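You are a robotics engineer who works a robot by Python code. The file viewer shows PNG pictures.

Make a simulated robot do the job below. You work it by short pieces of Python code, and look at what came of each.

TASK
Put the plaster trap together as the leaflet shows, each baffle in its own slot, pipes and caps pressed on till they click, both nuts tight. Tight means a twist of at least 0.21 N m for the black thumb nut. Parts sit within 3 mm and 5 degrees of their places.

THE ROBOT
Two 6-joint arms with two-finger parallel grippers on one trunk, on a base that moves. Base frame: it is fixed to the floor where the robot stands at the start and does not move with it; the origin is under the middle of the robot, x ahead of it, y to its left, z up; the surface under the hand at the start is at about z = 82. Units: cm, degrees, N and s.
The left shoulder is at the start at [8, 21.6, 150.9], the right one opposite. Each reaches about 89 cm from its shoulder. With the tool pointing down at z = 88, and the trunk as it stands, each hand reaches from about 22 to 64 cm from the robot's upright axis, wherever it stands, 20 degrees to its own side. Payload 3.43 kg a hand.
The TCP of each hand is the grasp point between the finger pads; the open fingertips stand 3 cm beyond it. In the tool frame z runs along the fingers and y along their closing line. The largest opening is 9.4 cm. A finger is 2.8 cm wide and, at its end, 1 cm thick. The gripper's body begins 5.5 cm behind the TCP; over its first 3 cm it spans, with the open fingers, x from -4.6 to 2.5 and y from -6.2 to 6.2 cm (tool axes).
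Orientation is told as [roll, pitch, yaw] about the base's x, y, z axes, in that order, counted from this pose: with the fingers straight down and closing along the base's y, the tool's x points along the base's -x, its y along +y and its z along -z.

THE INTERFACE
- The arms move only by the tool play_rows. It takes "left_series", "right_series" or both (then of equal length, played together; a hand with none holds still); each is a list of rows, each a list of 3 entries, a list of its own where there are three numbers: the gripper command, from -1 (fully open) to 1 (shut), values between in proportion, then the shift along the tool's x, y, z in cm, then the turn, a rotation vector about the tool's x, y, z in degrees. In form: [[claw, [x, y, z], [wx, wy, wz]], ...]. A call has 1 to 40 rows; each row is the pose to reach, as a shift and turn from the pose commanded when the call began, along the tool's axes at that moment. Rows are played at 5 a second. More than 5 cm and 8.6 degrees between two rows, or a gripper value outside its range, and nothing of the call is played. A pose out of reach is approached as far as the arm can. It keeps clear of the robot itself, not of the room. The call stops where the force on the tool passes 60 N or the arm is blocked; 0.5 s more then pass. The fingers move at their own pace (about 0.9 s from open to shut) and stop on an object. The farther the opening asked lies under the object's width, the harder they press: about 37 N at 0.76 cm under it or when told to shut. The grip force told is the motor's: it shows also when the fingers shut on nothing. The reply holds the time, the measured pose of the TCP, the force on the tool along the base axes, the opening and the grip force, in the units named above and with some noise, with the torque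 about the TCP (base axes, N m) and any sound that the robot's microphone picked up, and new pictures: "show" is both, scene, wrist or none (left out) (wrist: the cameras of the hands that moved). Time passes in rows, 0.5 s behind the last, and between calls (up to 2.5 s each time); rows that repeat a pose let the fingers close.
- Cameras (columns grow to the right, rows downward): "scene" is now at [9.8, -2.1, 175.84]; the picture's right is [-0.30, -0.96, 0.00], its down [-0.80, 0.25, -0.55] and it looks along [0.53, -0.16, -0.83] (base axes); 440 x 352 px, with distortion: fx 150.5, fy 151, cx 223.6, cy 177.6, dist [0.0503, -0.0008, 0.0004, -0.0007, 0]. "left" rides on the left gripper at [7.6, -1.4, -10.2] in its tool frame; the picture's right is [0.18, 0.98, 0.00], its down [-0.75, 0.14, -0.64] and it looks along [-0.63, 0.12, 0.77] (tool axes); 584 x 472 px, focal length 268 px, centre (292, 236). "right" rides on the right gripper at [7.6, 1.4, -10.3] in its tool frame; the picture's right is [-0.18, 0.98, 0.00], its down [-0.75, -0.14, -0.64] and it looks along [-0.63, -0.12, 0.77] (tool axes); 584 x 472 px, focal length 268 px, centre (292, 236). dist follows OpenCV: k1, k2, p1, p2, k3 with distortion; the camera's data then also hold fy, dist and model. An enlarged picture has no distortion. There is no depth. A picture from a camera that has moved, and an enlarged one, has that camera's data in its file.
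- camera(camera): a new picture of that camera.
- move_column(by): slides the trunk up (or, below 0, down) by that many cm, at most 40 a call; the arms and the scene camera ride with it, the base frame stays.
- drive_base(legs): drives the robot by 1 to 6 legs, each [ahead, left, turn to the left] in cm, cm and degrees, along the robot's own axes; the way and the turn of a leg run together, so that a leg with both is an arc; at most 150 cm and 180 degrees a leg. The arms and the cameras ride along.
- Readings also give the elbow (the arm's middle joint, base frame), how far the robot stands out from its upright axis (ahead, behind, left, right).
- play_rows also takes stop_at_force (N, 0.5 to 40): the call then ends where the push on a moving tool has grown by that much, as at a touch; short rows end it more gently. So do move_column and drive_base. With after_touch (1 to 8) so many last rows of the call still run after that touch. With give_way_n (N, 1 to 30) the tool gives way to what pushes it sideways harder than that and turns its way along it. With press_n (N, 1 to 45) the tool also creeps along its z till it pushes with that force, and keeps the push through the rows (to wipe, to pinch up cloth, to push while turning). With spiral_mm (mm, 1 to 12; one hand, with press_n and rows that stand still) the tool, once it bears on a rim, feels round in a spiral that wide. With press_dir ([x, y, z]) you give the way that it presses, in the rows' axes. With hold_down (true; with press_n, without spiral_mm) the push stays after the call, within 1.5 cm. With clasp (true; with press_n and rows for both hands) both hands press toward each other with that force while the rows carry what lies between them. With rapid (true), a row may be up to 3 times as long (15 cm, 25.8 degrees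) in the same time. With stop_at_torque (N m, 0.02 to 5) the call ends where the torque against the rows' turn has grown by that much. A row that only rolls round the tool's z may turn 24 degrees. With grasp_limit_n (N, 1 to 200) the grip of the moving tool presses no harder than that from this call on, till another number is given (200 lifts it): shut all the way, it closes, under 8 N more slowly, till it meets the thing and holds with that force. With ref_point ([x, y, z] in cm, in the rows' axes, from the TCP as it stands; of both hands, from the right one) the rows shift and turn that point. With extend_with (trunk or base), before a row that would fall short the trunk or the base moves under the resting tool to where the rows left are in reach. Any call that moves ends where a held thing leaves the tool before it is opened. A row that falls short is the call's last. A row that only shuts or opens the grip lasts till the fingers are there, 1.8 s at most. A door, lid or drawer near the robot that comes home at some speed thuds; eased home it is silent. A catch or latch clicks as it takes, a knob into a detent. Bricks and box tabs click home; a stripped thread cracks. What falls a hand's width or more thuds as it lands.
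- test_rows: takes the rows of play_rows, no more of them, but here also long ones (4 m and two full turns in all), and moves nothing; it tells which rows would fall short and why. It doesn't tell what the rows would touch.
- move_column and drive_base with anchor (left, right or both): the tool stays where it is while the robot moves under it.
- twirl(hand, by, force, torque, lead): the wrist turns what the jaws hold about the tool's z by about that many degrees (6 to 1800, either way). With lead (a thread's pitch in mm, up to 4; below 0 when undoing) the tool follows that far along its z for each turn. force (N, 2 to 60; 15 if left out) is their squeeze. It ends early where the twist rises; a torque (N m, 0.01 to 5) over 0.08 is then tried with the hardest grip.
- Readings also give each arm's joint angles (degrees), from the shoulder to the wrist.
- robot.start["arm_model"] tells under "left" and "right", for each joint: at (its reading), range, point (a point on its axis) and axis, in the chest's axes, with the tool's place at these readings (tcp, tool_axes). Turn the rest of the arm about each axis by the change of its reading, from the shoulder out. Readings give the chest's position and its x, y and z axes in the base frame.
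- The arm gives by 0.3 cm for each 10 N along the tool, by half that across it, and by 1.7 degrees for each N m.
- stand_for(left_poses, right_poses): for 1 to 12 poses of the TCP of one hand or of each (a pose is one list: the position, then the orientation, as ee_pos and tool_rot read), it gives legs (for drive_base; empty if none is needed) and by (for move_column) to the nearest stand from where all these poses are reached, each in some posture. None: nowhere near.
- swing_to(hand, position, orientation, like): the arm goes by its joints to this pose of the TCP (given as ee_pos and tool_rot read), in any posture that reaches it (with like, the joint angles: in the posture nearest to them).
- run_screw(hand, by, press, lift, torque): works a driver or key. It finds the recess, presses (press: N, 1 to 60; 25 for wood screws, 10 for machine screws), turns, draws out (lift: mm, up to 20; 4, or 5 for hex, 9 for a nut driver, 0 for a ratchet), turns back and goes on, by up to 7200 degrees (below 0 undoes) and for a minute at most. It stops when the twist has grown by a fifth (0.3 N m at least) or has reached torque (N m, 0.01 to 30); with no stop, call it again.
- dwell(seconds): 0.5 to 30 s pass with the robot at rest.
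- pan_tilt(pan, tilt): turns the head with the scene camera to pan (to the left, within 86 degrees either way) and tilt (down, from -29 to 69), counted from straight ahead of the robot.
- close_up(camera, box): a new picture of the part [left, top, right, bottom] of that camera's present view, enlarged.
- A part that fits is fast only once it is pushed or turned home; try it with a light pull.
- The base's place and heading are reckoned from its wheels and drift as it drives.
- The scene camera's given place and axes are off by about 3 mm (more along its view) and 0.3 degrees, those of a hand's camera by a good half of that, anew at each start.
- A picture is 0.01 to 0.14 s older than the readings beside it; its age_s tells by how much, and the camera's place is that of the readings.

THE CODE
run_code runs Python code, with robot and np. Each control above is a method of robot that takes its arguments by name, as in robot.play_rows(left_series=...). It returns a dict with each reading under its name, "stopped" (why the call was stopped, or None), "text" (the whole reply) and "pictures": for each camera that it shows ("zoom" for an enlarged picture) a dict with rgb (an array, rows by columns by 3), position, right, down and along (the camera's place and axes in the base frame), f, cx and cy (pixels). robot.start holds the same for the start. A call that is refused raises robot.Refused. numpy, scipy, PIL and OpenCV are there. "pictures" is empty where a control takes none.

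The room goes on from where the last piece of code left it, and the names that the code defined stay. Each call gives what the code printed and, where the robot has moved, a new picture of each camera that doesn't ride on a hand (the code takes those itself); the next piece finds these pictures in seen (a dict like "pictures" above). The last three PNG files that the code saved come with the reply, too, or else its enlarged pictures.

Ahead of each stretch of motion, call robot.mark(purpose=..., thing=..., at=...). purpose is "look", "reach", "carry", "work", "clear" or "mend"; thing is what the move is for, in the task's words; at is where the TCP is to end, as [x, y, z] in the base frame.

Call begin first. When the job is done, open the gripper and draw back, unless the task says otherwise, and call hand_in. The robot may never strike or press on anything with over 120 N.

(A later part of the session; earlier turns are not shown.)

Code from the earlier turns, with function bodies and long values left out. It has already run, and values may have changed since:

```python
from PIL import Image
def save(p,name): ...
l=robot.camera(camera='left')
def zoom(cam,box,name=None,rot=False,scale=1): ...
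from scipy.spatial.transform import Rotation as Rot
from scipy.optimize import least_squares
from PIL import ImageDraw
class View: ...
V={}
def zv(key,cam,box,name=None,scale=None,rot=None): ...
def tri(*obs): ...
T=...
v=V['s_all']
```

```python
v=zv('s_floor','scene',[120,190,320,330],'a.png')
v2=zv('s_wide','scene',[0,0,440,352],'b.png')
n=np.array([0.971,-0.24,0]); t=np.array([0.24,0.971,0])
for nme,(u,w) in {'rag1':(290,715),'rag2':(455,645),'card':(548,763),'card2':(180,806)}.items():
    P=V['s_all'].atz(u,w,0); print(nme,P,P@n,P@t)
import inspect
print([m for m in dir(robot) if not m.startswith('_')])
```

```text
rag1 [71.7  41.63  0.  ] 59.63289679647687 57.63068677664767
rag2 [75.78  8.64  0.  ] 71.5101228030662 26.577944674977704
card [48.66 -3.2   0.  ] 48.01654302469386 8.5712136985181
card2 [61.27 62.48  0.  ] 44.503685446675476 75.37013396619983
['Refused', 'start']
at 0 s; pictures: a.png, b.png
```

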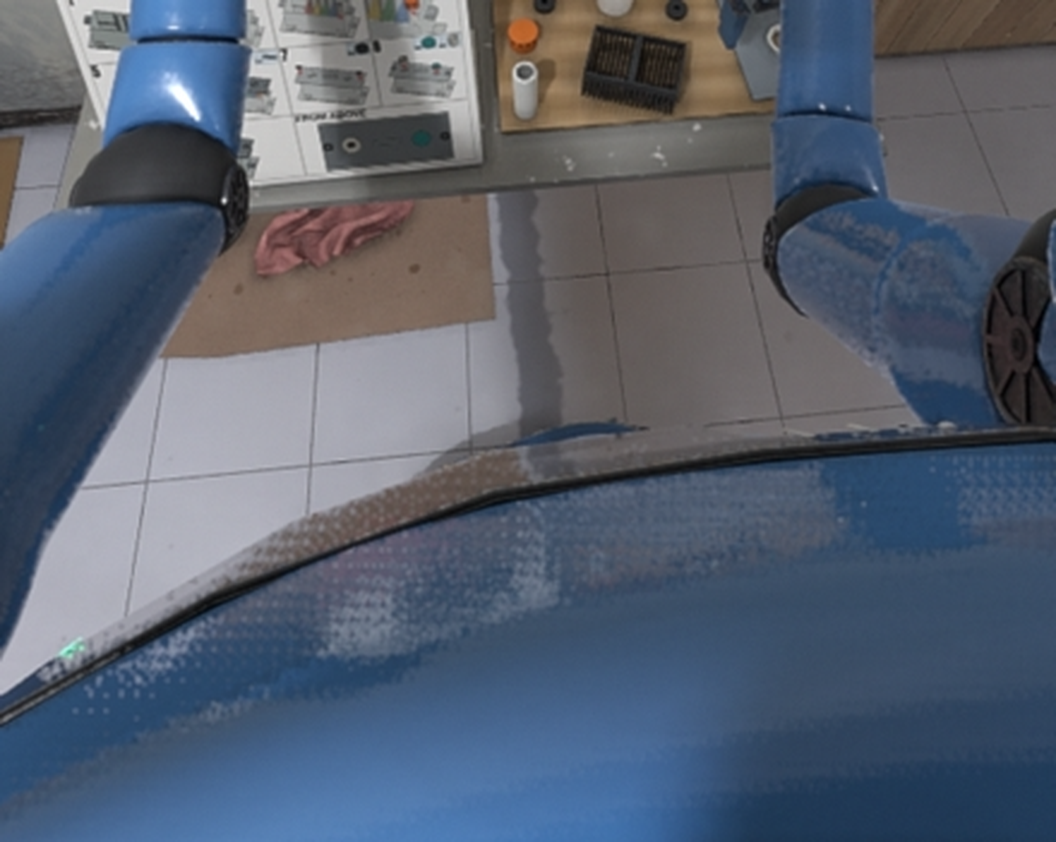

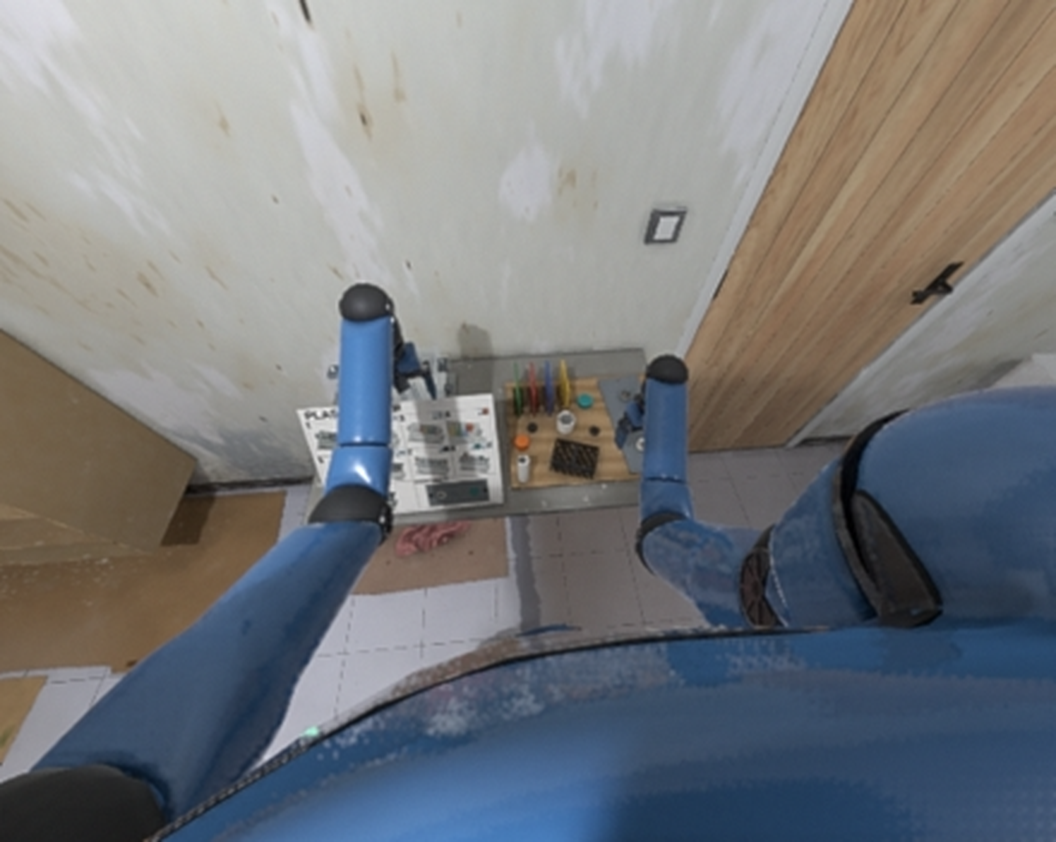

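```python
for z in (15,25,35,60): print('base front',z,V['s_floor'].atz(590,422,z))
def uw(P): return np.array([P@n,P@t,P[2]])
for z in (81.5,82.5):
    print(z,'plateFR',uw(V['s_tank'].atz(866,285,z)),uw(V['l_tank'].atz(897,418,z)))
    print('tank NR bottom',uw(V['l_tank'].atz(748,643,z)),'sock',uw(V['l_tank'].atz(714,482,z)))
    print('rib far',[uw(V['l_tank'].atz(u,w,z)) for u,w in [(450,316),(523,337),(598,359),(673,382)]])
    print('rib near',[uw(V['l_tank'].atz(u,w,z)) for u,w in [(338,490),(418,515),(500,543),(586,570)]])
    print('board',uw(V['s_parts'].atz(216,227,z)),uw(V['l_baf'].atz(291,200,z)),uw(V['s_parts'].atz(254,810,z)),uw(V['r_lid'].atz(951,803,z)))
for z in (93,94,95,96,97):
    print(z,'ribtop near',[uw(V['l_tank'].atz(u,w,z)) for u,w in [(310,284),(403,310),(500,339),(600,370)]])
    print('   studs',uw(V['s_tank'].atz(782,205,z)),uw(V['l_tank'].atz(899,287,z)),uw(V['s_tank'].atz(127,253,z)))
print('wall',uw(V['s_wide'].atz(190,493,0)),uw(V['s_wide'].atz(310,483,0)),uw(V['s_wide'].atz(700,452,0)))
print('cabinet',uw(V['s_wide'].atz(160,548,0)),uw(V['s_wide'].atz(0,563,0)))
print('leafTR',uw(tri(*T['leafTR'])[0]), 'TL',uw(V['s_all'].atz(52,372,109)))
l0=View(l['pictures']['left']); V['l0']=l0
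P=tri(('s_all',52,372),('l0',517,280)); print(P,uw(P[0]))
P=tri(('s_all',509,335),('l0',6,107)); print(P,uw(P[0]))
```

```text
base front 15 [ 23.56 -14.64  15.  ]
base front 25 [ 22.7  -13.86  25.  ]
base front 35 [ 21.85 -13.08  35.  ]
base front 60 [ 19.71 -11.13  60.  ]
81.5 plateFR [94.43 20.58 81.5 ] [95.06 19.21 81.5 ]
tank NR bottom [80.75 21.78 81.5 ] sock [87.99 25.67 81.5 ]
rib far [array([92.5 , 40.92, 81.5 ]), array([92.67, 37.04, 81.5 ]), array([92.82, 33.16, 81.5 ]), array([92.9 , 29.38, 81.5 ])]
rib near [array([80.71, 40.57, 81.5 ]), array([80.95, 36.74, 81.5 ]), array([81.08, 32.89, 81.5 ]), array([81.32, 29.03, 81.5 ])]
board [89.02  4.43 81.5 ] [89.51  2.74 81.5 ] [52.62  3.29 81.5 ] [ 54.05 -43.92  81.5 ]
82.5 plateFR [93.53 20.36 82.5 ] [94.1  19.21 82.5 ]
tank NR bottom [80.12 21.72 82.5 ] sock [87.19 25.53 82.5 ]
rib far [array([91.6 , 40.43, 82.5 ]), array([91.77, 36.64, 82.5 ]), array([91.91, 32.85, 82.5 ]), array([91.99, 29.15, 82.5 ])]
rib near [array([80.07, 40.09, 82.5 ]), array([80.31, 36.35, 82.5 ]), array([80.43, 32.58, 82.5 ]), array([80.67, 28.81, 82.5 ])]
board [88.19  4.38 82.5 ] [88.68  3.11 82.5 ] [52.17  3.26 82.5 ] [ 53.88 -43.39  82.5 ]
93 ribtop near [array([81.51, 40.83, 93.  ]), array([81.72, 37.02, 93.  ]), array([81.85, 33.14, 93.  ]), array([81.93, 29.29, 93.  ])]
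   studs [89.62 22.52 93.  ] [90.52 20.71 93.  ] [88.3  54.05 93.  ]
94 ribtop near [array([80.63, 40.18, 94.  ]), array([80.83, 36.48, 94.  ]), array([80.96, 32.72, 94.  ]), array([81.03, 28.99, 94.  ])]
   studs [88.66 22.25 94.  ] [89.36 20.67 94.  ] [87.35 53.4  94.  ]
95 ribtop near [array([79.75, 39.52, 95.  ]), array([79.95, 35.94, 95.  ]), array([80.07, 32.3 , 95.  ]), array([80.14, 28.68, 95.  ])]
   studs [87.7  21.99 95.  ] [88.21 20.62 95.  ] [86.41 52.75 95.  ]
96 ribtop near [array([78.87, 38.86, 96.  ]), array([79.06, 35.4 , 96.  ]), array([79.18, 31.88, 96.  ]), array([79.25, 28.38, 96.  ])]
   studs [86.73 21.72 96.  ] [87.06 20.58 96.  ] [85.46 52.1  96.  ]
97 ribtop near [array([77.99, 38.21, 97.  ]), array([78.18, 34.86, 97.  ]), array([78.29, 31.46, 97.  ]), array([78.36, 28.07, 97.  ])]
   studs [85.77 21.45 97.  ] [85.9  20.53 97.  ] [84.52 51.45 97.  ]
wall [ 96.07 164.53   0.  ] [ 98.08 106.85   0.  ] [104.17 -93.56   0.  ]
cabinet [ 69.32 166.43   0.  ] [ 66.69 234.33   0.  ]
leafTR [ 62.89   6.15 109.48] TL [ 61.19  48.02 109.  ]
(array([ 72.09,  32.58, 107.71]), array([0., 0.])) [ 62.18  48.94 107.71]
(array([ 62.54,  -9.12, 109.46]), array([0.18, 0.18])) [ 62.92   6.15 109.46]
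at 0 s; pictures: none, as the robot has not moved
```

```python
def vert(v,bot,top,z0):
    v=V[v]; B=v.atz(*bot,z0); d=v.ray(*top)
    s=((B[:2]-v.pos[:2])@d[:2])/(d[:2]@d[:2]); return uw(B), uw(v.pos+s*d)
print('green near',vert('s_parts',(293,419),(286,292),82))
print('red near',vert('s_parts',(379,413),(378,287),82))
print('blue near',vert('s_parts',(463,407),(472,280),82))
print('pipe',vert('s_parts',(317,750),(314,651),81.7))
for z in (93.5,94.5,95.5):
    print(z,[uw(V['l_baf'].atz(u,w,z)) for u,w in [(642,82),(697,512),(849,141),(955,599)]])
    print('  ',[uw(V['s_parts'].atz(u,w,z)) for u,w in [(273,114),(286,292),(361,108),(378,287),(447,102),(472,280),(533,98),(563,272)]])
AM=robot.start['arm_model']
def fk(side,q):
    m=AM[side]; pts=[np.array(p,float) for p in m['point']]+[np.array(m['tcp'],float)]
    ax=[np.array(a,float) for a in m['axis']]; Rt=np.array(m['tool_axes'],float).T
    for i in range(7):
        if i==2: continue
        Rr=Rot.from_rotvec(ax[i]/np.linalg.norm(ax[i])*np.radians(q[i]-m['at'][i])).as_matrix()
        for j in range(i+1,8): pts[j]=pts[i]+Rr@(pts[j]-pts[i])
        for j in range(i+1,7): ax[j]=Rr@ax[j]
        Rt=Rr@Rt
    return np.array(pts),Rt
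R0=np.diag([-1.,1,-1])
def rpy2R(rpy): return Rot.from_euler('xyz',rpy,degrees=True).as_matrix()@R0
def R2rpy(Rm): return Rot.from_matrix(Rm@R0.T).as_euler('xyz',degrees=True)
IDX=[0,1,3,4,5,6]
def ik(side,p,Rm,q0=None):
    m=AM[side]; q0=np.array(m['at'] if q0 is None else q0,float)
    lo=np.array([m['range'][i][0] for i in IDX]); hi=np.array([m['range'][i][1] for i in IDX])
    def full(x): q=np.zeros(7); q[IDX]=x; return q
    def res(x):
        P,Rt=fk(side,full(x)); return np.r_[P[7]-p,20*Rot.from_matrix(Rt@Rm.T).as_rotvec()]
    s=least_squares(res,np.clip(q0[IDX],lo+1e-3,hi-1e-3),bounds=(lo,hi))
    return full(s.x),np.linalg.norm(s.fun)
q,e=ik('right',np.array([48.75,-41.27,100.03-150.84]),R0); print(q,e)
for qq in ([0,15.7,0,87.2,0,-103,0],[0,40,0,2,0,-42,0],[0,40,0,15,0,-55,0]):
    P,_=fk('right',qq); print(P[[1,3,4,5,7]].tolist(), np.linalg.norm(P[5]-P[1]))
# size of the links as the scene camera sees them
v=V['s_all']; 
for nm,(u0,u1,w,pt) in {'Lfore':(148,272,400,[47,11.7,128.3]),'Lwrist':(150,278,120,[63.3,7.6,136.2]),'Lelbow':(80,275,625,[33.8,15,126.2]),'Rfore':(863,966,500,[32,-33,116.3])}.items():
    dist=(np.array(pt)-v.pos)@v.a; print(nm,(u1-u0)/v.f*dist)
```

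```text
green near (array([75.  ,  0.53, 82.  ]), array([75.  ,  0.55, 93.04]))
red near (array([75.12, -4.11, 82.  ]), array([75.13, -4.01, 92.93]))
blue near (array([75.25, -8.66, 82.  ]), array([75.25, -8.7 , 93.  ]))
pipe (array([55.52,  0.12, 81.7 ]), array([55.52,  0.06, 91.81]))
93.5 [array([87.17, -0.94, 93.5 ]), array([74.9 , -1.28, 93.5 ]), array([87.28, -5.62, 93.5 ]), array([75.07, -5.98, 93.5 ])]
   [array([86.44,  0.79, 93.5 ]), array([74.64,  0.55, 93.5 ]), array([86.59, -3.82, 93.5 ]), array([74.68, -3.99, 93.5 ]), array([86.75, -8.35, 93.5 ]), array([74.85, -8.64, 93.5 ]), array([ 86.77, -12.88,  93.5 ]), array([ 75.09, -13.18,  93.5 ])]
94.5 [array([86.1 , -0.32, 94.5 ]), array([74.21, -0.64, 94.5 ]), array([86.21, -4.86, 94.5 ]), array([74.37, -5.21, 94.5 ])]
   [array([85.51,  0.78, 94.5 ]), array([73.85,  0.54, 94.5 ]), array([85.66, -3.77, 94.5 ]), array([73.9 , -3.93, 94.5 ]), array([85.82, -8.24, 94.5 ]), array([74.06, -8.53, 94.5 ]), array([ 85.84, -12.72,  94.5 ]), array([ 74.3 , -13.02,  94.5 ])]
95.5 [array([85.03,  0.3 , 95.5 ]), array([73.52, -0.01, 95.5 ]), array([85.14, -4.09, 95.5 ]), array([73.68, -4.43, 95.5 ])]
   [array([84.58,  0.78, 95.5 ]), array([73.07,  0.54, 95.5 ]), array([84.73, -3.72, 95.5 ]), array([73.11, -3.88, 95.5 ]), array([84.89, -8.14, 95.5 ]), array([73.28, -8.42, 95.5 ]), array([ 84.91, -12.56,  95.5 ]), array([ 73.51, -12.85,  95.5 ])]
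[  25.8    15.95    0.     86.94    0.   -102.9   -25.8 ] 2.564185063385481e-14
[[7.959862023956438, -21.55143821124815, 0.020000102428312516], [21.342537357330784, -21.55283483020342, -33.86485490642408], [32.07023206676645, -21.55493812055185, -35.19810724462408], [53.12342558136042, -21.55785364202064, -30.364109485336964], [53.08768726751429, -21.55943369093598, -50.86407824937339]] 54.43290943723981
[[7.959862023956438, -21.55143821124815, 0.020000102428312516], [34.10098053871773, -21.55170747504977, -25.355604771637275], [38.153279178986345, -21.55457489583682, -35.377574014654094], [52.61600504570971, -21.55875084392337, -51.42232527684163], [52.61604582746073, -21.5592734755197, -71.92232524697076]] 68.12109807893998
[[7.959862023956438, -21.55143821124815, 0.020000102428312516], [34.10098053871773, -21.55170747504977, -25.355604771637275], [40.303871599846374, -21.554395805101798, -34.20914277949898], [58.00520248844845, -21.558223687618053, -46.58926273528043], [58.00524331800455, -21.55912404367388, -67.08926269229976]] 68.38829966101093
Lfore 7.859215363401832
Lwrist 8.499259211813898
Lelbow 11.107141279690419
Rfore 7.604190556889958
at 0 s; pictures: none, as the robot has not moved
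```

```python
BH=np.degrees(np.arctan2(-0.24,0.971))
def rz(a): return Rot.from_euler('z',a,degrees=True).as_matrix()
# leaflet samples in bench frame
LS=np.array([[48+15*s,w,82+27*s] for s in np.linspace(0,1,28) for w in np.arange(5.5,49.6,1.0)])
def segd(P,a,b):
    ab=b-a; s=np.clip((P-a)@ab/(ab@ab),0,1); return np.linalg.norm(P-a-s[:,None]*ab,axis=1).min()
def planar(R,dz):
    # wrist at R ahead, dz above shoulder -> elbow, forearm elevation (deg), ok
    L1,L2=36.43,32.0; d=np.hypot(R,dz)
    if d>L1+L2-0.15: return None
    a=np.arccos((L1**2+d*d-L2**2)/(2*L1*d)); ang=np.arctan2(dz,R)-a
    E=L1*np.array([np.cos(ang),np.sin(ang)]); el=np.degrees(np.arctan2(dz-E[1],R-E[0]))+6.66
    return E,el,d,84.1+np.degrees(ang)
def check(S,zs,p,pitch=0):
    p=np.array(p,float); h=p[:2]-S; h/=np.linalg.norm(h)
    W=p+20.5*np.array([-np.sin(np.radians(pitch)),0,np.cos(np.radians(pitch))])
    h=W[:2]-S; R=np.linalg.norm(h); h/=R
    r=planar(R,W[2]-zs)
    if r is None: return None
    E,el,d,j2=r; E3=np.r_[S+h*E[0],zs+E[1]]
    F0=W-31.8*np.r_[h*np.cos(np.radians(el)),np.sin(np.radians(el))]
    c=min(segd(LS,F0,W)-4.2,segd(LS,E3,E3+1e-3)-5.7,segd(LS,np.r_[S,zs],E3)-5.7)
    return dict(R=R,d=d,wr=el-pitch*h[0],c=c,j2=j2)
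poses={'green':(81,0,94.5),'greenup':(81,0,99),'yellow':(81,-13,94.5),'slot1hi':(86.3,40.3,108.5),'slot1':(86.3,40.3,94.5),'slot4hi':(86.3,29,108.5),'slot4':(86.3,29,94.5),
'pipe':(55.5,0,92),'pipehi':(86.3,25,107),'pipein':(86.3,25,93),'orange':(65.4,0,85.5),'basket':(58.5,-14,88.5),'bashi':(86.3,45,103),'basin':(86.3,45,95),'lid':(71,-32,85.5),'lidon':(86.3,35.5,99),
'nutL':(69.5,-2.5,85),'nutR':(69,-21,85),'studO':(86.3,20,98.5),'studI':(86.3,51.3,98.5),'white':(69,-13,87),'whiteon':(86.3,45,100),'teal':(78,-20,85),'tealon':(86.3,25,99)}
for S in ([42,0],[40,-3],[38,-5],[44,4],[40,5]):
    print('shoulder',S)
    for k,p in poses.items():
        out=[]
        for zs in (150.9,146,141,136,131,126):
            r=check(np.array(S,float),zs,p)
            out.append('   --    ' if r is None else ('%4.1f/%3d%s'%(r['c'],r['wr'],'!' if r['wr']>25 or r['c']<1 else ' ')))
        print('  %-8s'%k,' '.join(out))
```

```text
0.1/ 27! -3.5/ 34! -5.1/ 41! -5.4/ 47! -5.5/ 53!
  pipein    2.8/ -5  -1.7/  4! -4.0/ 13! -4.1/ 21! -5.3/ 28! -5.6/ 36!
  orange    1.3/-10   1.3/ -1   1.3/  7   1.3/ 16   1.3/ 26!  1.3/ 37!
  basket   12.9/ -5  12.3/  2  11.6/ 11  10.5/ 21   8.8/ 31!  5.6/ 43!
  bashi       --     10.7/  0   5.4/  9   1.5/ 16  -0.7/ 23! -2.2/ 28!
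  basin       --        --      7.4/ -9   0.4/  3! -2.6/ 12! -5.3/ 19!
  lid      15.3/-13  13.3/ -3  11.6/  6  10.4/ 14   9.9/ 23   9.8/ 31!
  lidon     7.6/ -2   2.5/  7  -2.0/ 15! -4.0/ 22! -5.6/ 29! -5.2/ 36!
  nutL      3.1/ -9   3.0/ -1   2.9/  7   2.8/ 16   2.7/ 26!  2.4/ 36!
  nutR     12.3/ -9  11.1/  0   9.7/  8   8.1/ 17   6.1/ 26!  4.8/ 35!
  studO     2.3/  7  -1.6/ 16! -3.8/ 24! -4.7/ 31! -5.4/ 39! -5.1/ 46!
  studI       --        --        --        --        --      2.8/  6 
  white     9.5/ -5   8.9/  2   8.2/ 11   7.3/ 20   5.9/ 30!  3.7/ 40!
  whiteon     --     12.3/ -9   5.3/  3   0.8/ 12! -1.7/ 19! -3.5/ 25!
  teal     10.9/-12   9.8/ -2   8.2/  6   6.7/ 15   5.7/ 23   5.6/ 32!
  tealon    3.3/  6  -0.9/ 14! -4.2/ 22! -4.8/ 30! -5.5/ 37! -5.3/ 44!
shoulder [40, -3]
  green     3.8/  5   2.8/ 14   2.7/ 22   2.9/ 31!  2.0/ 39!  1.6/ 48!
  greenup   4.9/ 13   3.3/ 21   2.6/ 30!  2.8/ 38!  1.6/ 47!  1.5/ 55!
  yellow   10.1/  4   9.4/ 13   8.8/ 22   7.2/ 30!  6.5/ 39!  6.6/ 47!
  slot1hi  15.9/  0  10.7/  9   6.7/ 16   3.6/ 23   1.4/ 28!  0.5/ 32!
  slot1       --        --        --      0.8/  1! -3.5/ 10! -5.6/ 18!
  slot4hi   7.5/ 15   3.5/ 22   0.0/ 29! -1.7/ 36! -3.3/ 41! -4.5/ 46!
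  slot4     7.6/-12   2.1/  0  -2.6/  8! -3.9/ 16! -5.2/ 24! -5.3/ 31!
  pipe      5.7/ -3   5.7/  5   5.7/ 14   5.7/ 24   5.7/ 36!  5.7/ 50!
  pipehi    5.9/ 16   1.8/ 23  -2.0/ 30! -3.5/ 37! -5.1/ 43! -5.1/ 48!
  pipein    5.3/-10   0.3/  0! -3.8/  9! -4.0/ 17! -5.2/ 25! -5.2/ 32!
  orange    1.7/ -9   1.7/  0   1.8/  8   1.8/ 17   1.9/ 27!  2.0/ 37!
  basket   14.3/ -5  14.0/  2  13.6/ 11  12.9/ 21  11.6/ 31!  8.9/ 43!
  bashi       --        --        --      8.2/  3   3.7/ 12   1.0/ 18!
  basin       --        --        --        --        --     -1.6/  7!
  lid      17.5/-12  15.7/ -2  14.0/  6  12.8/ 15  12.1/ 23  12.1/ 32!
  lidon    12.7/-13   6.3/  0   1.2/  9  -3.0/ 17! -4.7/ 24! -5.5/ 30!
  nutL      3.9/ -9   3.9/  0   4.0/  8   4.0/ 17   4.0/ 26!  4.0/ 36!
  nutR     14.4/ -9  13.5/  0  12.4/  8  11.0/ 17   9.0/ 26!  7.6/ 35!
  studO     3.8/  4  -0.3/ 12! -4.1/ 21! -3.8/ 28! -5.2/ 35! -5.2/ 42!
  studI       --        --        --        --        --        --    
  white    11.1/ -5  10.7/  2  10.2/ 11   9.6/ 21   8.6/ 30!  6.6/ 40!
  whiteon     --        --        --        --      3.2/  7  -0.3/ 14!
  teal     13.0/-13  12.1/ -3  10.8/  6   9.3/ 14   8.3/ 23   8.0/ 31!
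  tealon    5.3/  2   0.9/ 10! -3.2/ 19! -3.7/ 26! -5.3/ 33! -5.4/ 39!
shoulder [38, -5]
  green     4.7/  4   3.6/ 13   3.4/ 21   3.7/ 29!  3.4/ 38!  2.7/ 46!
  greenup   5.8/ 12   4.2/ 20   3.4/ 29!  3.6/ 37!  2.8/ 45!  2.5/ 52!
  yellow   11.4/  4  10.7/ 12  10.3/ 21   8.9/ 29!  8.1/ 37!  8.0/ 45!
  slot1hi     --        --     11.6/  7   7.7/ 14   4.8/ 20   2.9/ 24 
  slot1       --        --        --        --      2.4/ -1  -3.1/  9!
  slot4hi  10.0/ 10   5.8/ 18   2.1/ 25! -0.7/ 31! -1.9/ 37! -3.4/ 42!
  slot4       --      5.3/ -7  -0.0/  3! -3.9/ 12! -4.4/ 20! -5.3/ 26!
  pipe      5.7/ -1   5.7/  7   5.7/ 16   5.7/ 26!  5.7/ 38!  5.7/ 51!
  pipehi    8.0/ 12   3.8/ 19  -0.0/ 26! -2.9/ 33! -4.4/ 39! -5.6/ 44!
  pipein    9.2/-20   2.7/ -5  -2.1/  5! -3.9/ 13! -4.8/ 21! -5.6/ 28!
  orange    1.9/ -8   1.9/  0   2.0/  8   2.0/ 17   2.1/ 27!  2.2/ 37!
  basket   15.1/ -5  14.9/  3  14.6/ 12  14.2/ 21  13.4/ 32! 11.3/ 43!
  bashi       --        --        --        --        --        --    
  basin       --        --        --        --        --        --    
  lid      19.4/-12  17.7/ -2  16.1/  6  14.8/ 15  14.0/ 23  13.9/ 32!
  lidon       --        --      5.2/  2   0.3/ 11! -3.5/ 18! -4.9/ 24!
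  nutL      4.4/ -9   4.4/  0   4.5/  8   4.6/ 17   4.7/ 26!  4.8/ 36!
  nutR     15.9/-10  15.2/  0  14.3/  8  13.1/ 17  11.3/ 26!  9.8/ 35!
  studO     5.5/  0   1.2/  9  -2.8/ 17! -3.8/ 25! -5.4/ 32! -5.7/ 38!
  studI       --        --        --        --        --        --    
  white    12.0/ -5  11.8/  2  11.4/ 11  11.0/ 20  10.3/ 30!  8.7/ 39!
  whiteon     --        --        --        --        --        --    
  teal     14.5/-13  13.7/ -3  12.8/  5  11.3/ 14  10.2/ 22   9.8/ 31!
  tealon    7.5/ -2   2.9/  6  -1.3/ 15! -3.9/ 22! -5.1/ 29! -5.3/ 35!
shoulder [44, 4]
  green     0.9/  6! -0.6/ 15! -0.9/ 24! -1.3/ 33! -2.9/ 42! -2.9/ 51!
  greenup   2.2/ 14  -0.0/ 23! -0.8/ 32! -1.4/ 41! -2.8/ 50! -2.6/ 59!
  yellow    5.8/  5   4.7/ 14   3.5/ 23   1.7/ 31!  1.5/ 40!  1.6/ 48!
  slot1hi   6.9/ 16   3.1/ 23   0.4/ 30! -1.2/ 36! -2.4/ 42! -3.5/ 47!
  slot1     7.3/-10   1.6/  0  -3.3/  9! -5.1/ 17! -5.4/ 25! -5.3/ 31!
  slot4hi   3.2/ 23  -0.8/ 31! -2.7/ 38! -4.2/ 45! -4.7/ 52! -5.4/ 57!
  slot4     1.9/  0  -2.3/  8! -4.0/ 17! -5.1/ 25! -5.3/ 32! -5.4/ 40!
  pipe      5.7/ -6   5.7/  1   5.7/ 10   5.7/ 20   5.7/ 32!  5.7/ 47!
  pipehi    2.5/ 23  -1.7/ 30! -3.8/ 38! -5.6/ 45! -5.3/ 52! -5.4/ 58!
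  pipein    0.9/ -1! -3.2/  7! -4.0/ 16! -4.8/ 24! -5.6/ 32! -5.3/ 40!
  orange    0.6/-10!  0.5/ -2!  0.4/  6!  0.3/ 15!  0.1/ 25! -0.3/ 36!
  basket   10.7/ -4   9.9/  3   8.8/ 12   7.4/ 22   5.3/ 32!  1.8/ 43!
  bashi     9.6/  1   4.7/ 10   0.7/ 18! -1.4/ 25! -3.2/ 31! -4.7/ 36!
  basin       --      5.4/ -5  -0.4/  4! -2.9/ 13! -5.5/ 20! -5.6/ 27!
  lid      13.2/-15  10.9/ -4   9.1/  4   7.9/ 13   7.4/ 22   7.1/ 30!
  lidon     4.2/  4  -0.4/ 12! -3.9/ 20! -5.5/ 28! -5.4/ 35! -5.4/ 41!
  nutL      1.7/-10   1.4/ -1   1.2/  7   0.9/ 16!  0.4/ 26! -0.4/ 36!
  nutR      9.6/-10   8.2/  0   6.6/  8   4.7/ 16   2.7/ 25!  1.6/ 35!
  studO     1.2/ 10  -2.6/ 18! -4.0/ 26! -5.1/ 34! -5.1/ 42! -5.0/ 50!
  studI       --        --      6.4/  0   1.3/  9  -1.1/ 16! -3.2/ 22!
  white     7.3/ -5   6.5/  2   5.5/ 11   4.2/ 20   2.4/ 30!  0.2/ 40!
  whiteon  10.2/ -5   4.6/  4   0.0/ 13! -2.2/ 20! -4.3/ 27! -5.3/ 33!
  teal      8.3/-13   6.8/ -3   5.1/  6   3.5/ 14   2.5/ 23   2.6/ 31!
  tealon    1.8/  9  -2.2/ 18! -4.0/ 26! -5.5/ 34! -5.3/ 41! -5.3/ 48!
shoulder [40, 5]
  green     1.1/  5  -0.7/ 14! -1.1/ 22! -1.5/ 31! -2.7/ 39! -3.3/ 47!
  greenup   2.6/ 13   0.1/ 21! -1.0/ 30! -1.5/ 38! -3.1/ 47! -3.1/ 55!
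  yellow    6.5/  3   5.4/ 12   4.3/ 20   2.6/ 28!  1.8/ 36!  1.9/ 44!
  slot1hi   9.0/ 12   5.0/ 19   1.5/ 26! -0.8/ 33! -2.2/ 38! -3.5/ 43!
  slot1       --      4.3/ -4  -1.0/  5! -3.8/ 13! -5.5/ 21! -5.4/ 28!
  slot4hi   5.1/ 20   1.0/ 28! -2.5/ 35! -4.1/ 41! -5.1/ 48! -5.3/ 53!
  slot4     3.6/ -4  -0.7/  5! -4.0/ 14! -3.7/ 22! -5.4/ 29! -5.2/ 36!
  pipe      5.7/ -2   5.7/  5   5.7/ 14   5.7/ 25!  5.7/ 36!  5.7/ 50!
  pipehi    4.3/ 20   0.3/ 27! -3.6/ 35! -5.1/ 42! -5.5/ 48! -5.1/ 54!
  pipein    2.4/ -4  -1.8/  4! -4.1/ 13! -3.9/ 21! -5.2/ 29! -5.2/ 36!
  orange    0.5/ -9!  0.4/  0!  0.3/  8!  0.2/ 17! -0.0/ 27! -0.4/ 37!
  basket   11.7/ -3  11.0/  4  10.0/ 13   8.7/ 23   6.8/ 33!  3.6/ 44!
  bashi    12.9/ -5   7.3/  5   2.7/ 13  -1.0/ 20! -2.4/ 27! -4.5/ 32!
  basin       --        --      2.6/  0  -2.6/  8! -4.7/ 16! -5.3/ 23!
  lid      15.7/-19  13.1/ -7  11.1/  2   9.7/ 11   8.9/ 19   8.4/ 27!
  lidon     6.3/  0   1.7/  9  -2.5/ 17! -3.5/ 24! -5.1/ 31! -5.2/ 38!
  nutL      1.7/ -9   1.4/  0   1.2/  8   0.9/ 17!  0.4/ 26! -0.4/ 36!
  nutR     11.0/-11   9.6/ -1   8.2/  7   6.4/ 15   4.5/ 24   3.1/ 33!
  studO     2.5/  7  -1.3/ 15! -3.9/ 24! -3.7/ 31! -5.6/ 39! -5.3/ 46!
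  studI       --        --        --      5.1/  1   0.1/ 10! -2.3/ 17!
  white     7.9/ -6   7.2/  2   6.3/ 11   5.2/ 20   3.5/ 29!  1.4/ 39!
  whiteon     --      7.6/  0   2.4/  8  -1.8/ 16! -3.5/ 23! -5.4/ 29!
  teal      9.6/-16   8.1/ -5   6.6/  3   4.8/ 12   3.7/ 21   3.4/ 29!
  tealon    3.3/  6  -0.7/ 15! -3.8/ 23! -3.8/ 30! -5.4/ 38! -5.2/ 44!
at 0 s; pictures: none, as the robot has not moved
```

```python
def B(u,w,z): return n*u+t*w+np.array([0,0,z])
n=n/np.linalg.norm(n); t=t/np.linalg.norm(t)
def pose(p,yaw=BH,pitch=0): return [float(x) for x in p]+[0.,float(pitch),float(yaw)]
for name,ps in {'tank':[(86.3,25,107),(86.3,25,93)],'tank+pick':[(86.3,25,107),(86.3,25,93),(65.4,0,85.5),(86.3,40,95)],'far':[(93,20,90)],'far2':[(110,20,100)],'far3':[(130,20,100)],
   'all':[(86.3,51,98),(86.3,25,93),(65.4,0,85.5),(71,-32,85.5)]}.items():
    try:
        r=robot.stand_for(right_poses=[pose(B(*p)) for p in ps]); print(name,r['text'])
    except Exception as e: print(name,'ERR',e)
```

```text
tank legs: [[37.5, 22.5, 0.0]]
by: 0.0
tank+pick legs: [[37.5, 30.0, 0.0]]
by: 0.0
far legs: [[37.5, 30.0, 0.0]]
by: -20.0
far2 legs: [[37.5, 30.0, 0.0], [0.0, 0.0, 30.0]]
by: -20.0
far3 legs: None
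by: None
all legs: None
by: None
at 0 s; pictures: scene
```

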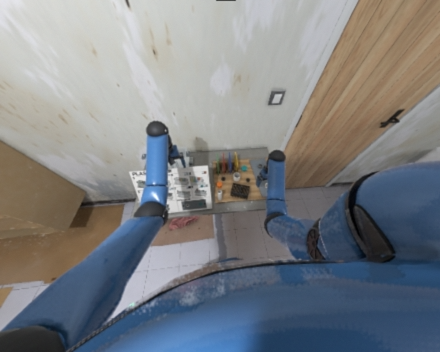

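```python
for name,p in {'back':(-150,-20,100),'right':(0,-190,100),'door85':B(85,-110,110),'door120':B(120,-110,110),'door150':B(150,-110,110),'b115':B(115,0,110),'b120':B(120,0,110),'b100':B(100,0,110),'b105':B(105,-20,110)}.items():
    try:
        r=robot.stand_for(right_poses=[pose(p)]); 
        lg=r.get('legs'); print(name,lg,r.get('by'), None if not lg else uw(np.array([lg[0][0],lg[0][1],0])))
    except Exception as e: print(name,'ERR',e)
```

```text
back [[-97.5, 7.5, 0.0], [0.0, 0.0, -60.0]] 0.0 [-96.45 -16.11   0.  ]
right [[-22.5, -120.0, 0.0]] -10.0 [   6.95 -121.89    0.  ]
door85 [[15.0, -67.5, 0.0]] 0.0 [ 30.76 -61.93   0.  ]
door120 [[37.5, -90.0, 0.0]] 0.0 [ 58.   -78.37   0.  ]
door150 [[45.0, -120.0, 0.0], [0.0, 0.0, 30.0]] 0.0 [  72.48 -105.7     0.  ]
b115 [[30.0, -7.5, 0.0], [0.0, 0.0, 60.0]] -10.0 [30.92 -0.08  0.  ]
b120 None None None
b100 [[30.0, 0.0, 0.0], [0.0, 0.0, 30.0]] 0.0 [29.12  7.2   0.  ]
b105 [[30.0, -7.5, 0.0], [0.0, 0.0, 15.0]] 0.0 [30.92 -0.08  0.  ]
at 0 s; pictures: scene
```

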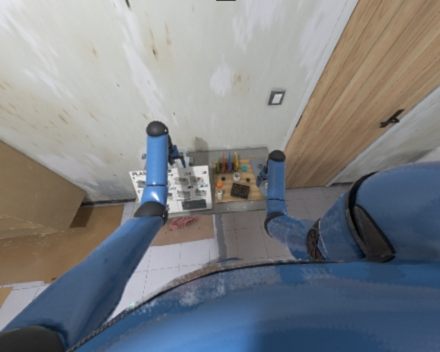

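```python
zv('x1','left',[125,0,250,90],'a.png')
zv('x2','left',[325,135,405,200],'b.png')
zv('x3','right',[470,60,584,200],'c.png');
```

```text
at 0 s; pictures: a.png, b.png, c.png
```

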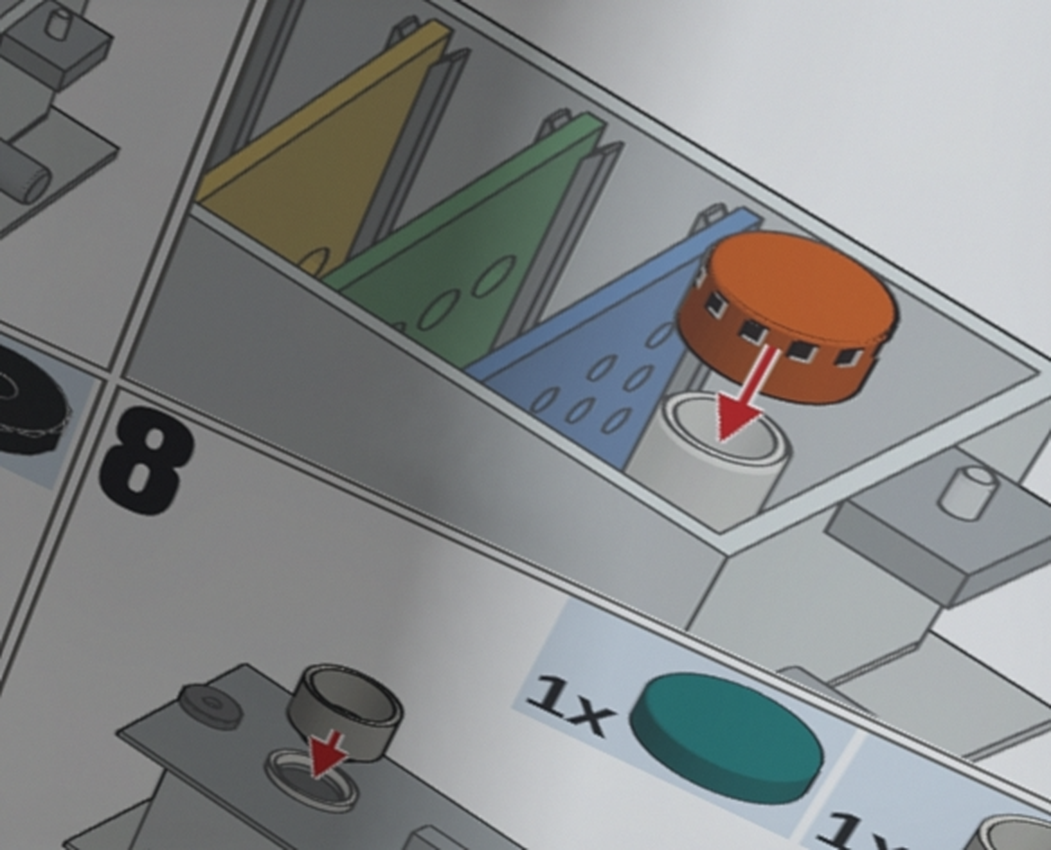

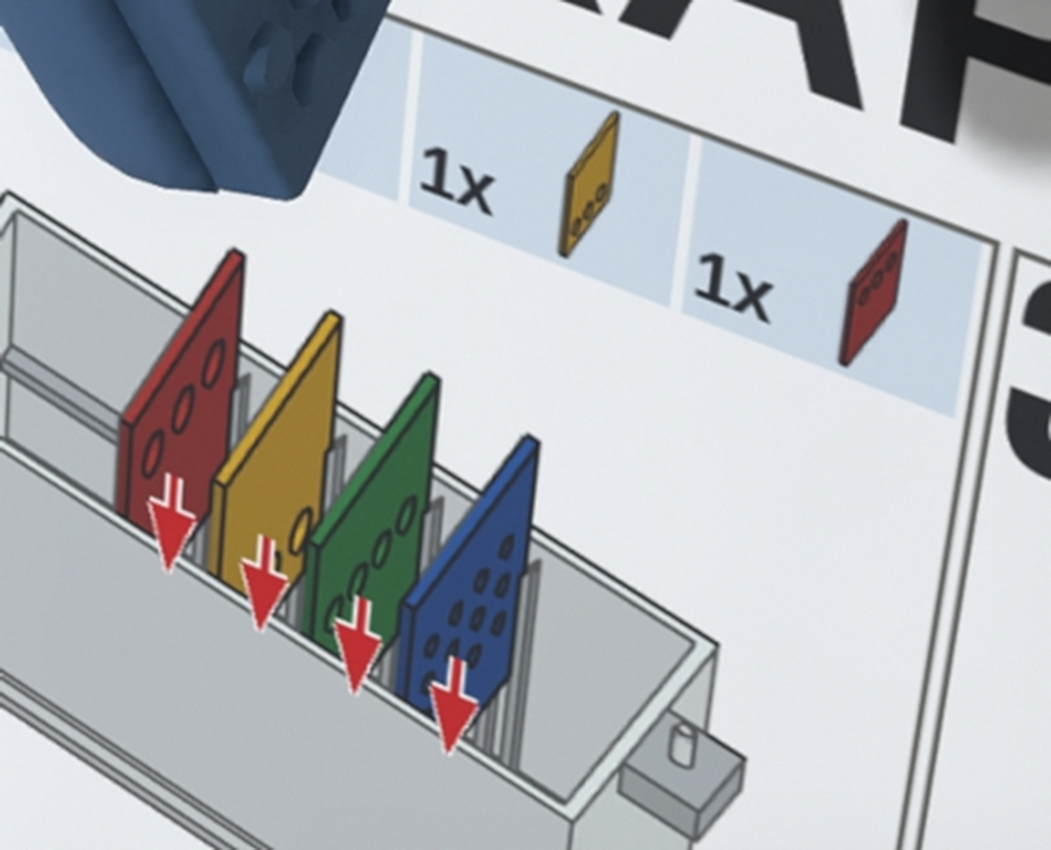

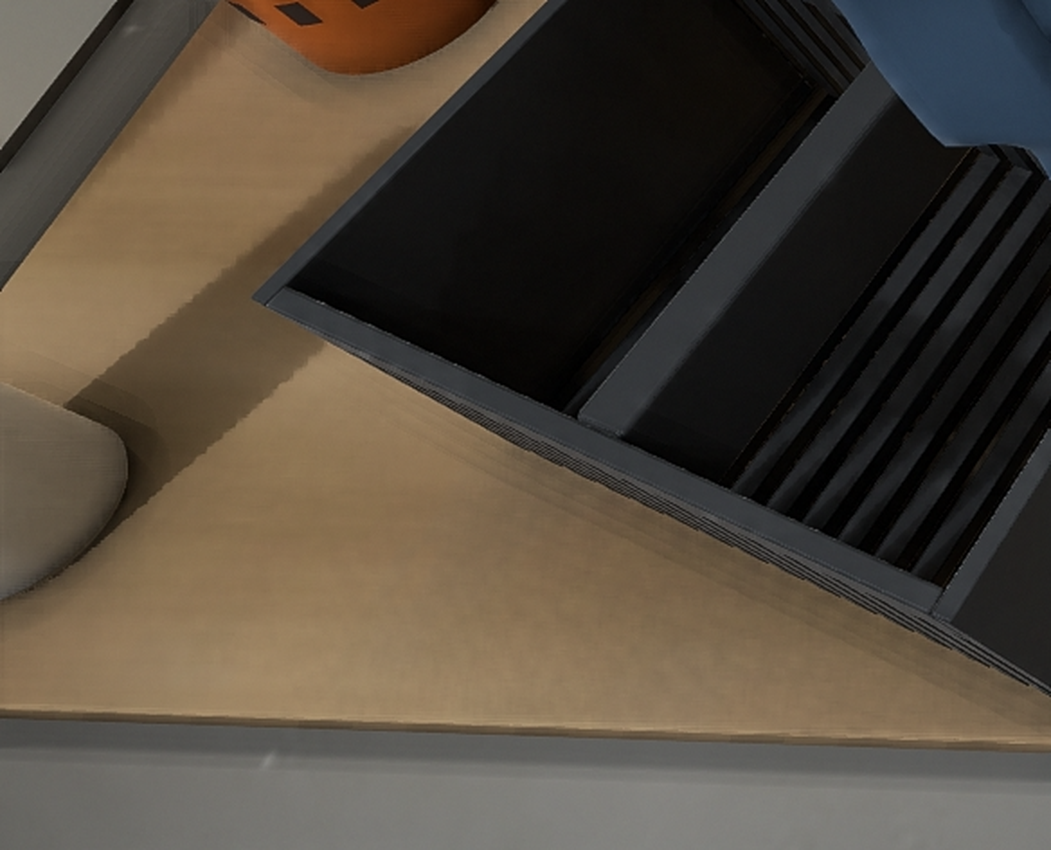

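```python
def brief(r):
    for k in ('stopped','clock','right_ee_pos','right_tool_rot','right_ft_force','right_wrist_torque','right_gripper_width','right_gripper_force','right_joint angles','right_elbow','left_ee_pos','left_tool_rot','trunk travel left (down, up)','robot x, y, heading'):
        if k in r: print(k,r[k],end='; ')
    print()
    for line in r['text'].split('\n'):
        if not any(line.startswith(s) for s in ('clock','left_','right_','trunk','robot x','stands','chest','head pan')): print('  >',line)
robot.mark(purpose='reach',thing='baffles',at=[80.2,-30.1,100.0])
r=robot.drive_base(legs=[[31.5,11.2,0]]); last=r
print(r['text'])
zv('l1','left',[0,0,584,472],'a.png'); zv('r1','right',[0,0,584,472],'b.png'); zv('s1','scene',[100,140,320,300],'c.png');
```

```text
clock: 4.2
left_ee_pos: [95.35, 18.51, 115.53]
left_tool_rot: [0.0, 0.1, -0.3]
left_ft_force: [0.1, -1.0, -0.3]
left_wrist_torque: [0.02, 0.02, 0.01]
left_gripper_width: 9.4
left_gripper_force: 0.0
left_joint angles: [-14.2, 41.3, 0.0, 73.6, 0.0, -115.0, 14.2]
left_elbow: [65.87, 26.18, 126.25]
right_ee_pos: [80.51, -30.32, 99.9]
right_tool_rot: [0.0, 0.1, -0.3]
right_ft_force: [0.6, 0.0, -0.4]
right_wrist_torque: [0.01, 0.02, -0.03]
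right_gripper_width: 9.42
right_gripper_force: 0.0
right_joint angles: [25.9, 15.7, 0.0, 87.2, 0.0, -103.0, -25.9]
right_elbow: [51.76, -16.24, 117.24]
trunk travel left (down, up): [-84.0, 0.0]
robot x, y, heading: [32.08, 11.24, -0.2]
stands out: [68.2, 38.5, 35.3, 47.5]
chest position: [32.07, 11.31, 150.88]
chest axes: [[1.0, -0.005, -0.0009], [0.005, 1.0, -0.0003], [0.0009, 0.0003, 1.0]]
head pan, tilt: [-17.2, 56.4]
at 4 s; pictures: scene, a.png, b.png, c.png
```

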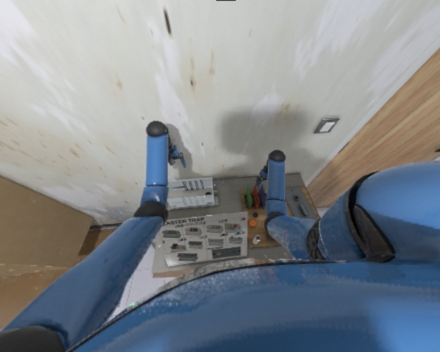

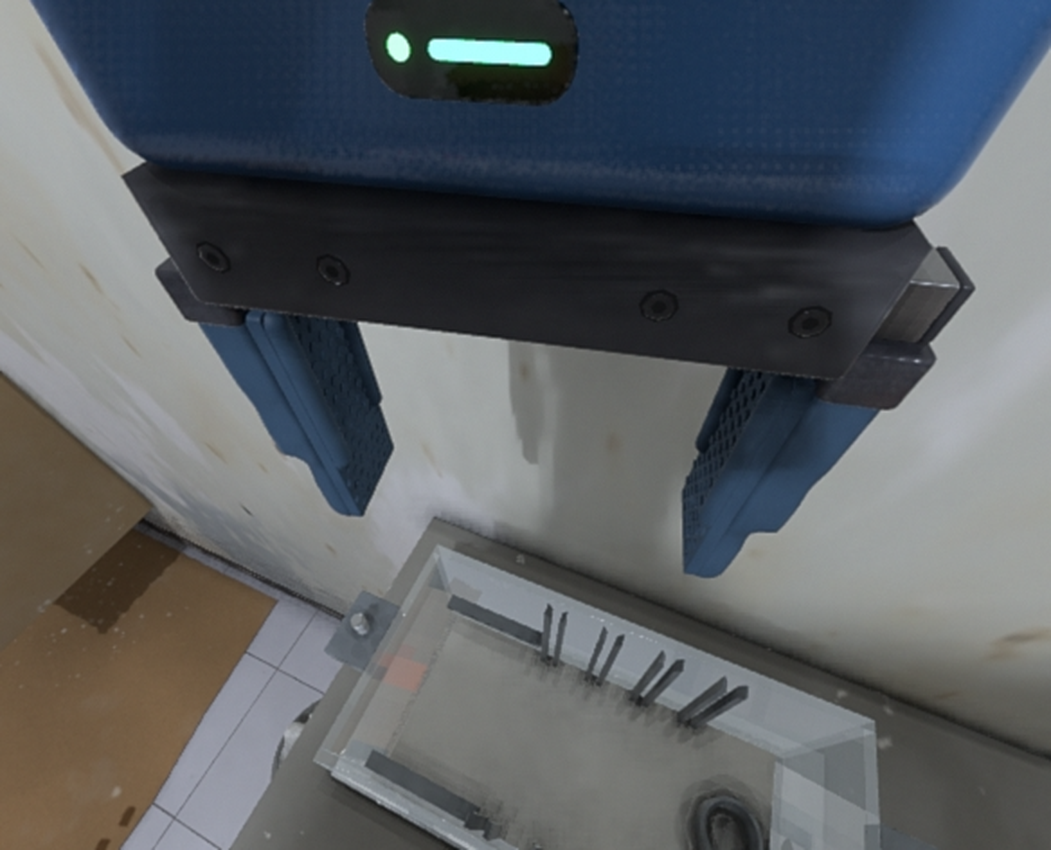

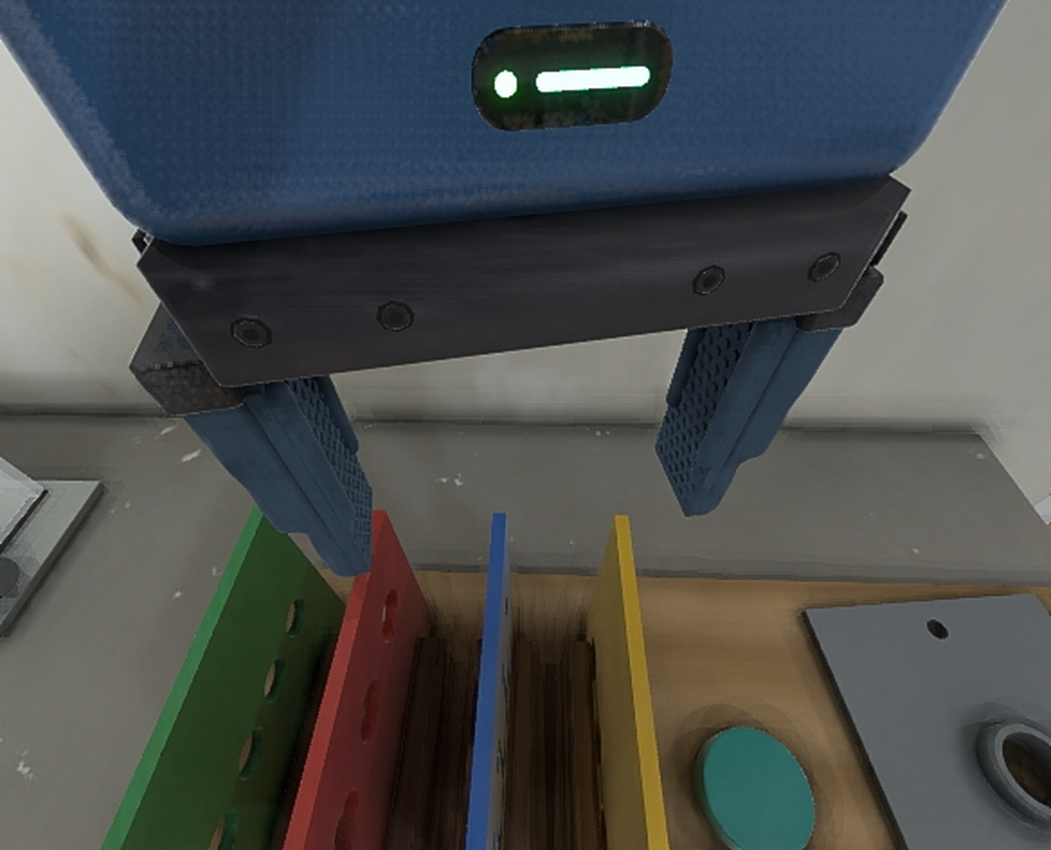

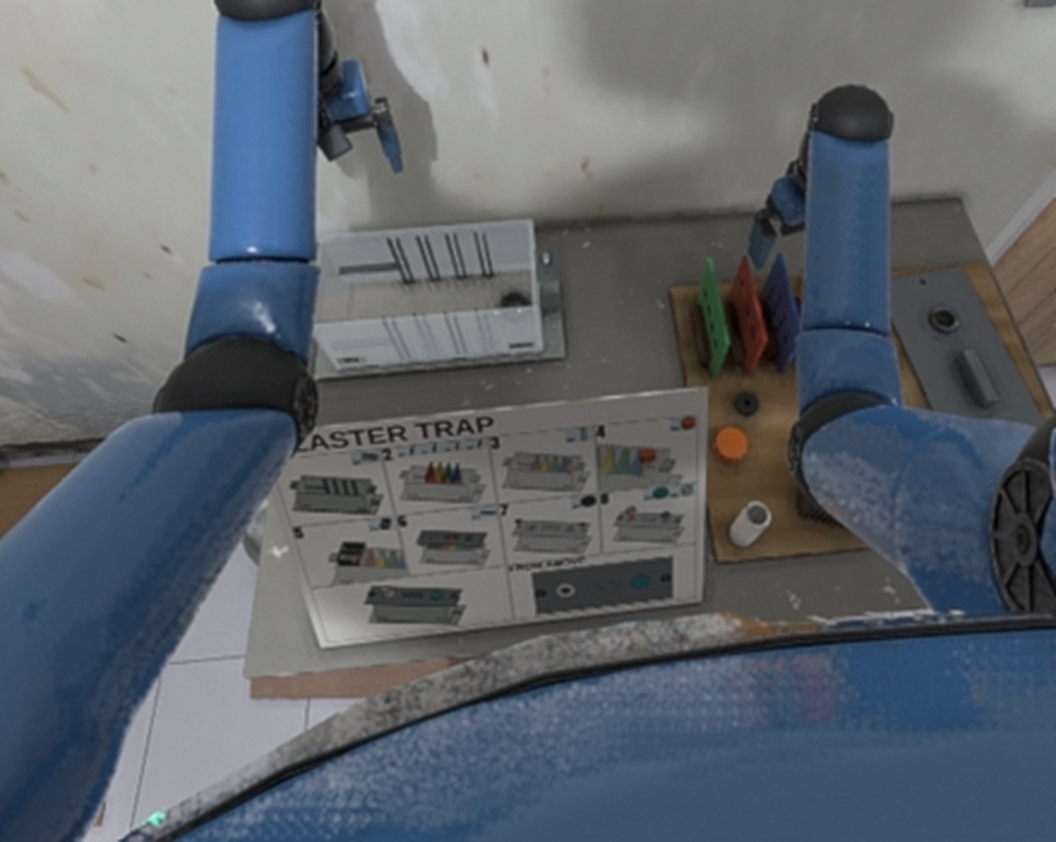

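```python
for cam in ('left','right','scene'):
    ps=[robot.camera(camera=cam)['pictures'][cam] for i in range(6)]
    print(cam,np.array([p['position'] for p in ps]).std(0).round(3),np.array([p['position'] for p in ps]).mean(0),np.degrees(np.array([p['along'] for p in ps]).std(0)).round(3), ps[0]['along'].tolist())
zv('l1a','left',[240,0,420,185],'a.png'); zv('l1b','left',[85,0,300,160],'b.png'); zv('s1a','scene',[163,168,223,215],'c.png');
```

```text
left [0. 0. 0.] [ 87.81  17.11 125.74] [0. 0. 0.] [0.6318, 0.1166, -0.7663]
right [0. 0. 0.] [ 72.86 -28.86 110.16] [0. 0. 0.] [0.6294, -0.1212, -0.7675]
scene [0. 0. 0.] [ 41.87   9.12 175.84] [0. 0. 0.] [0.5274, -0.167, -0.833]
at 4 s; pictures: a.png, b.png, c.png
```

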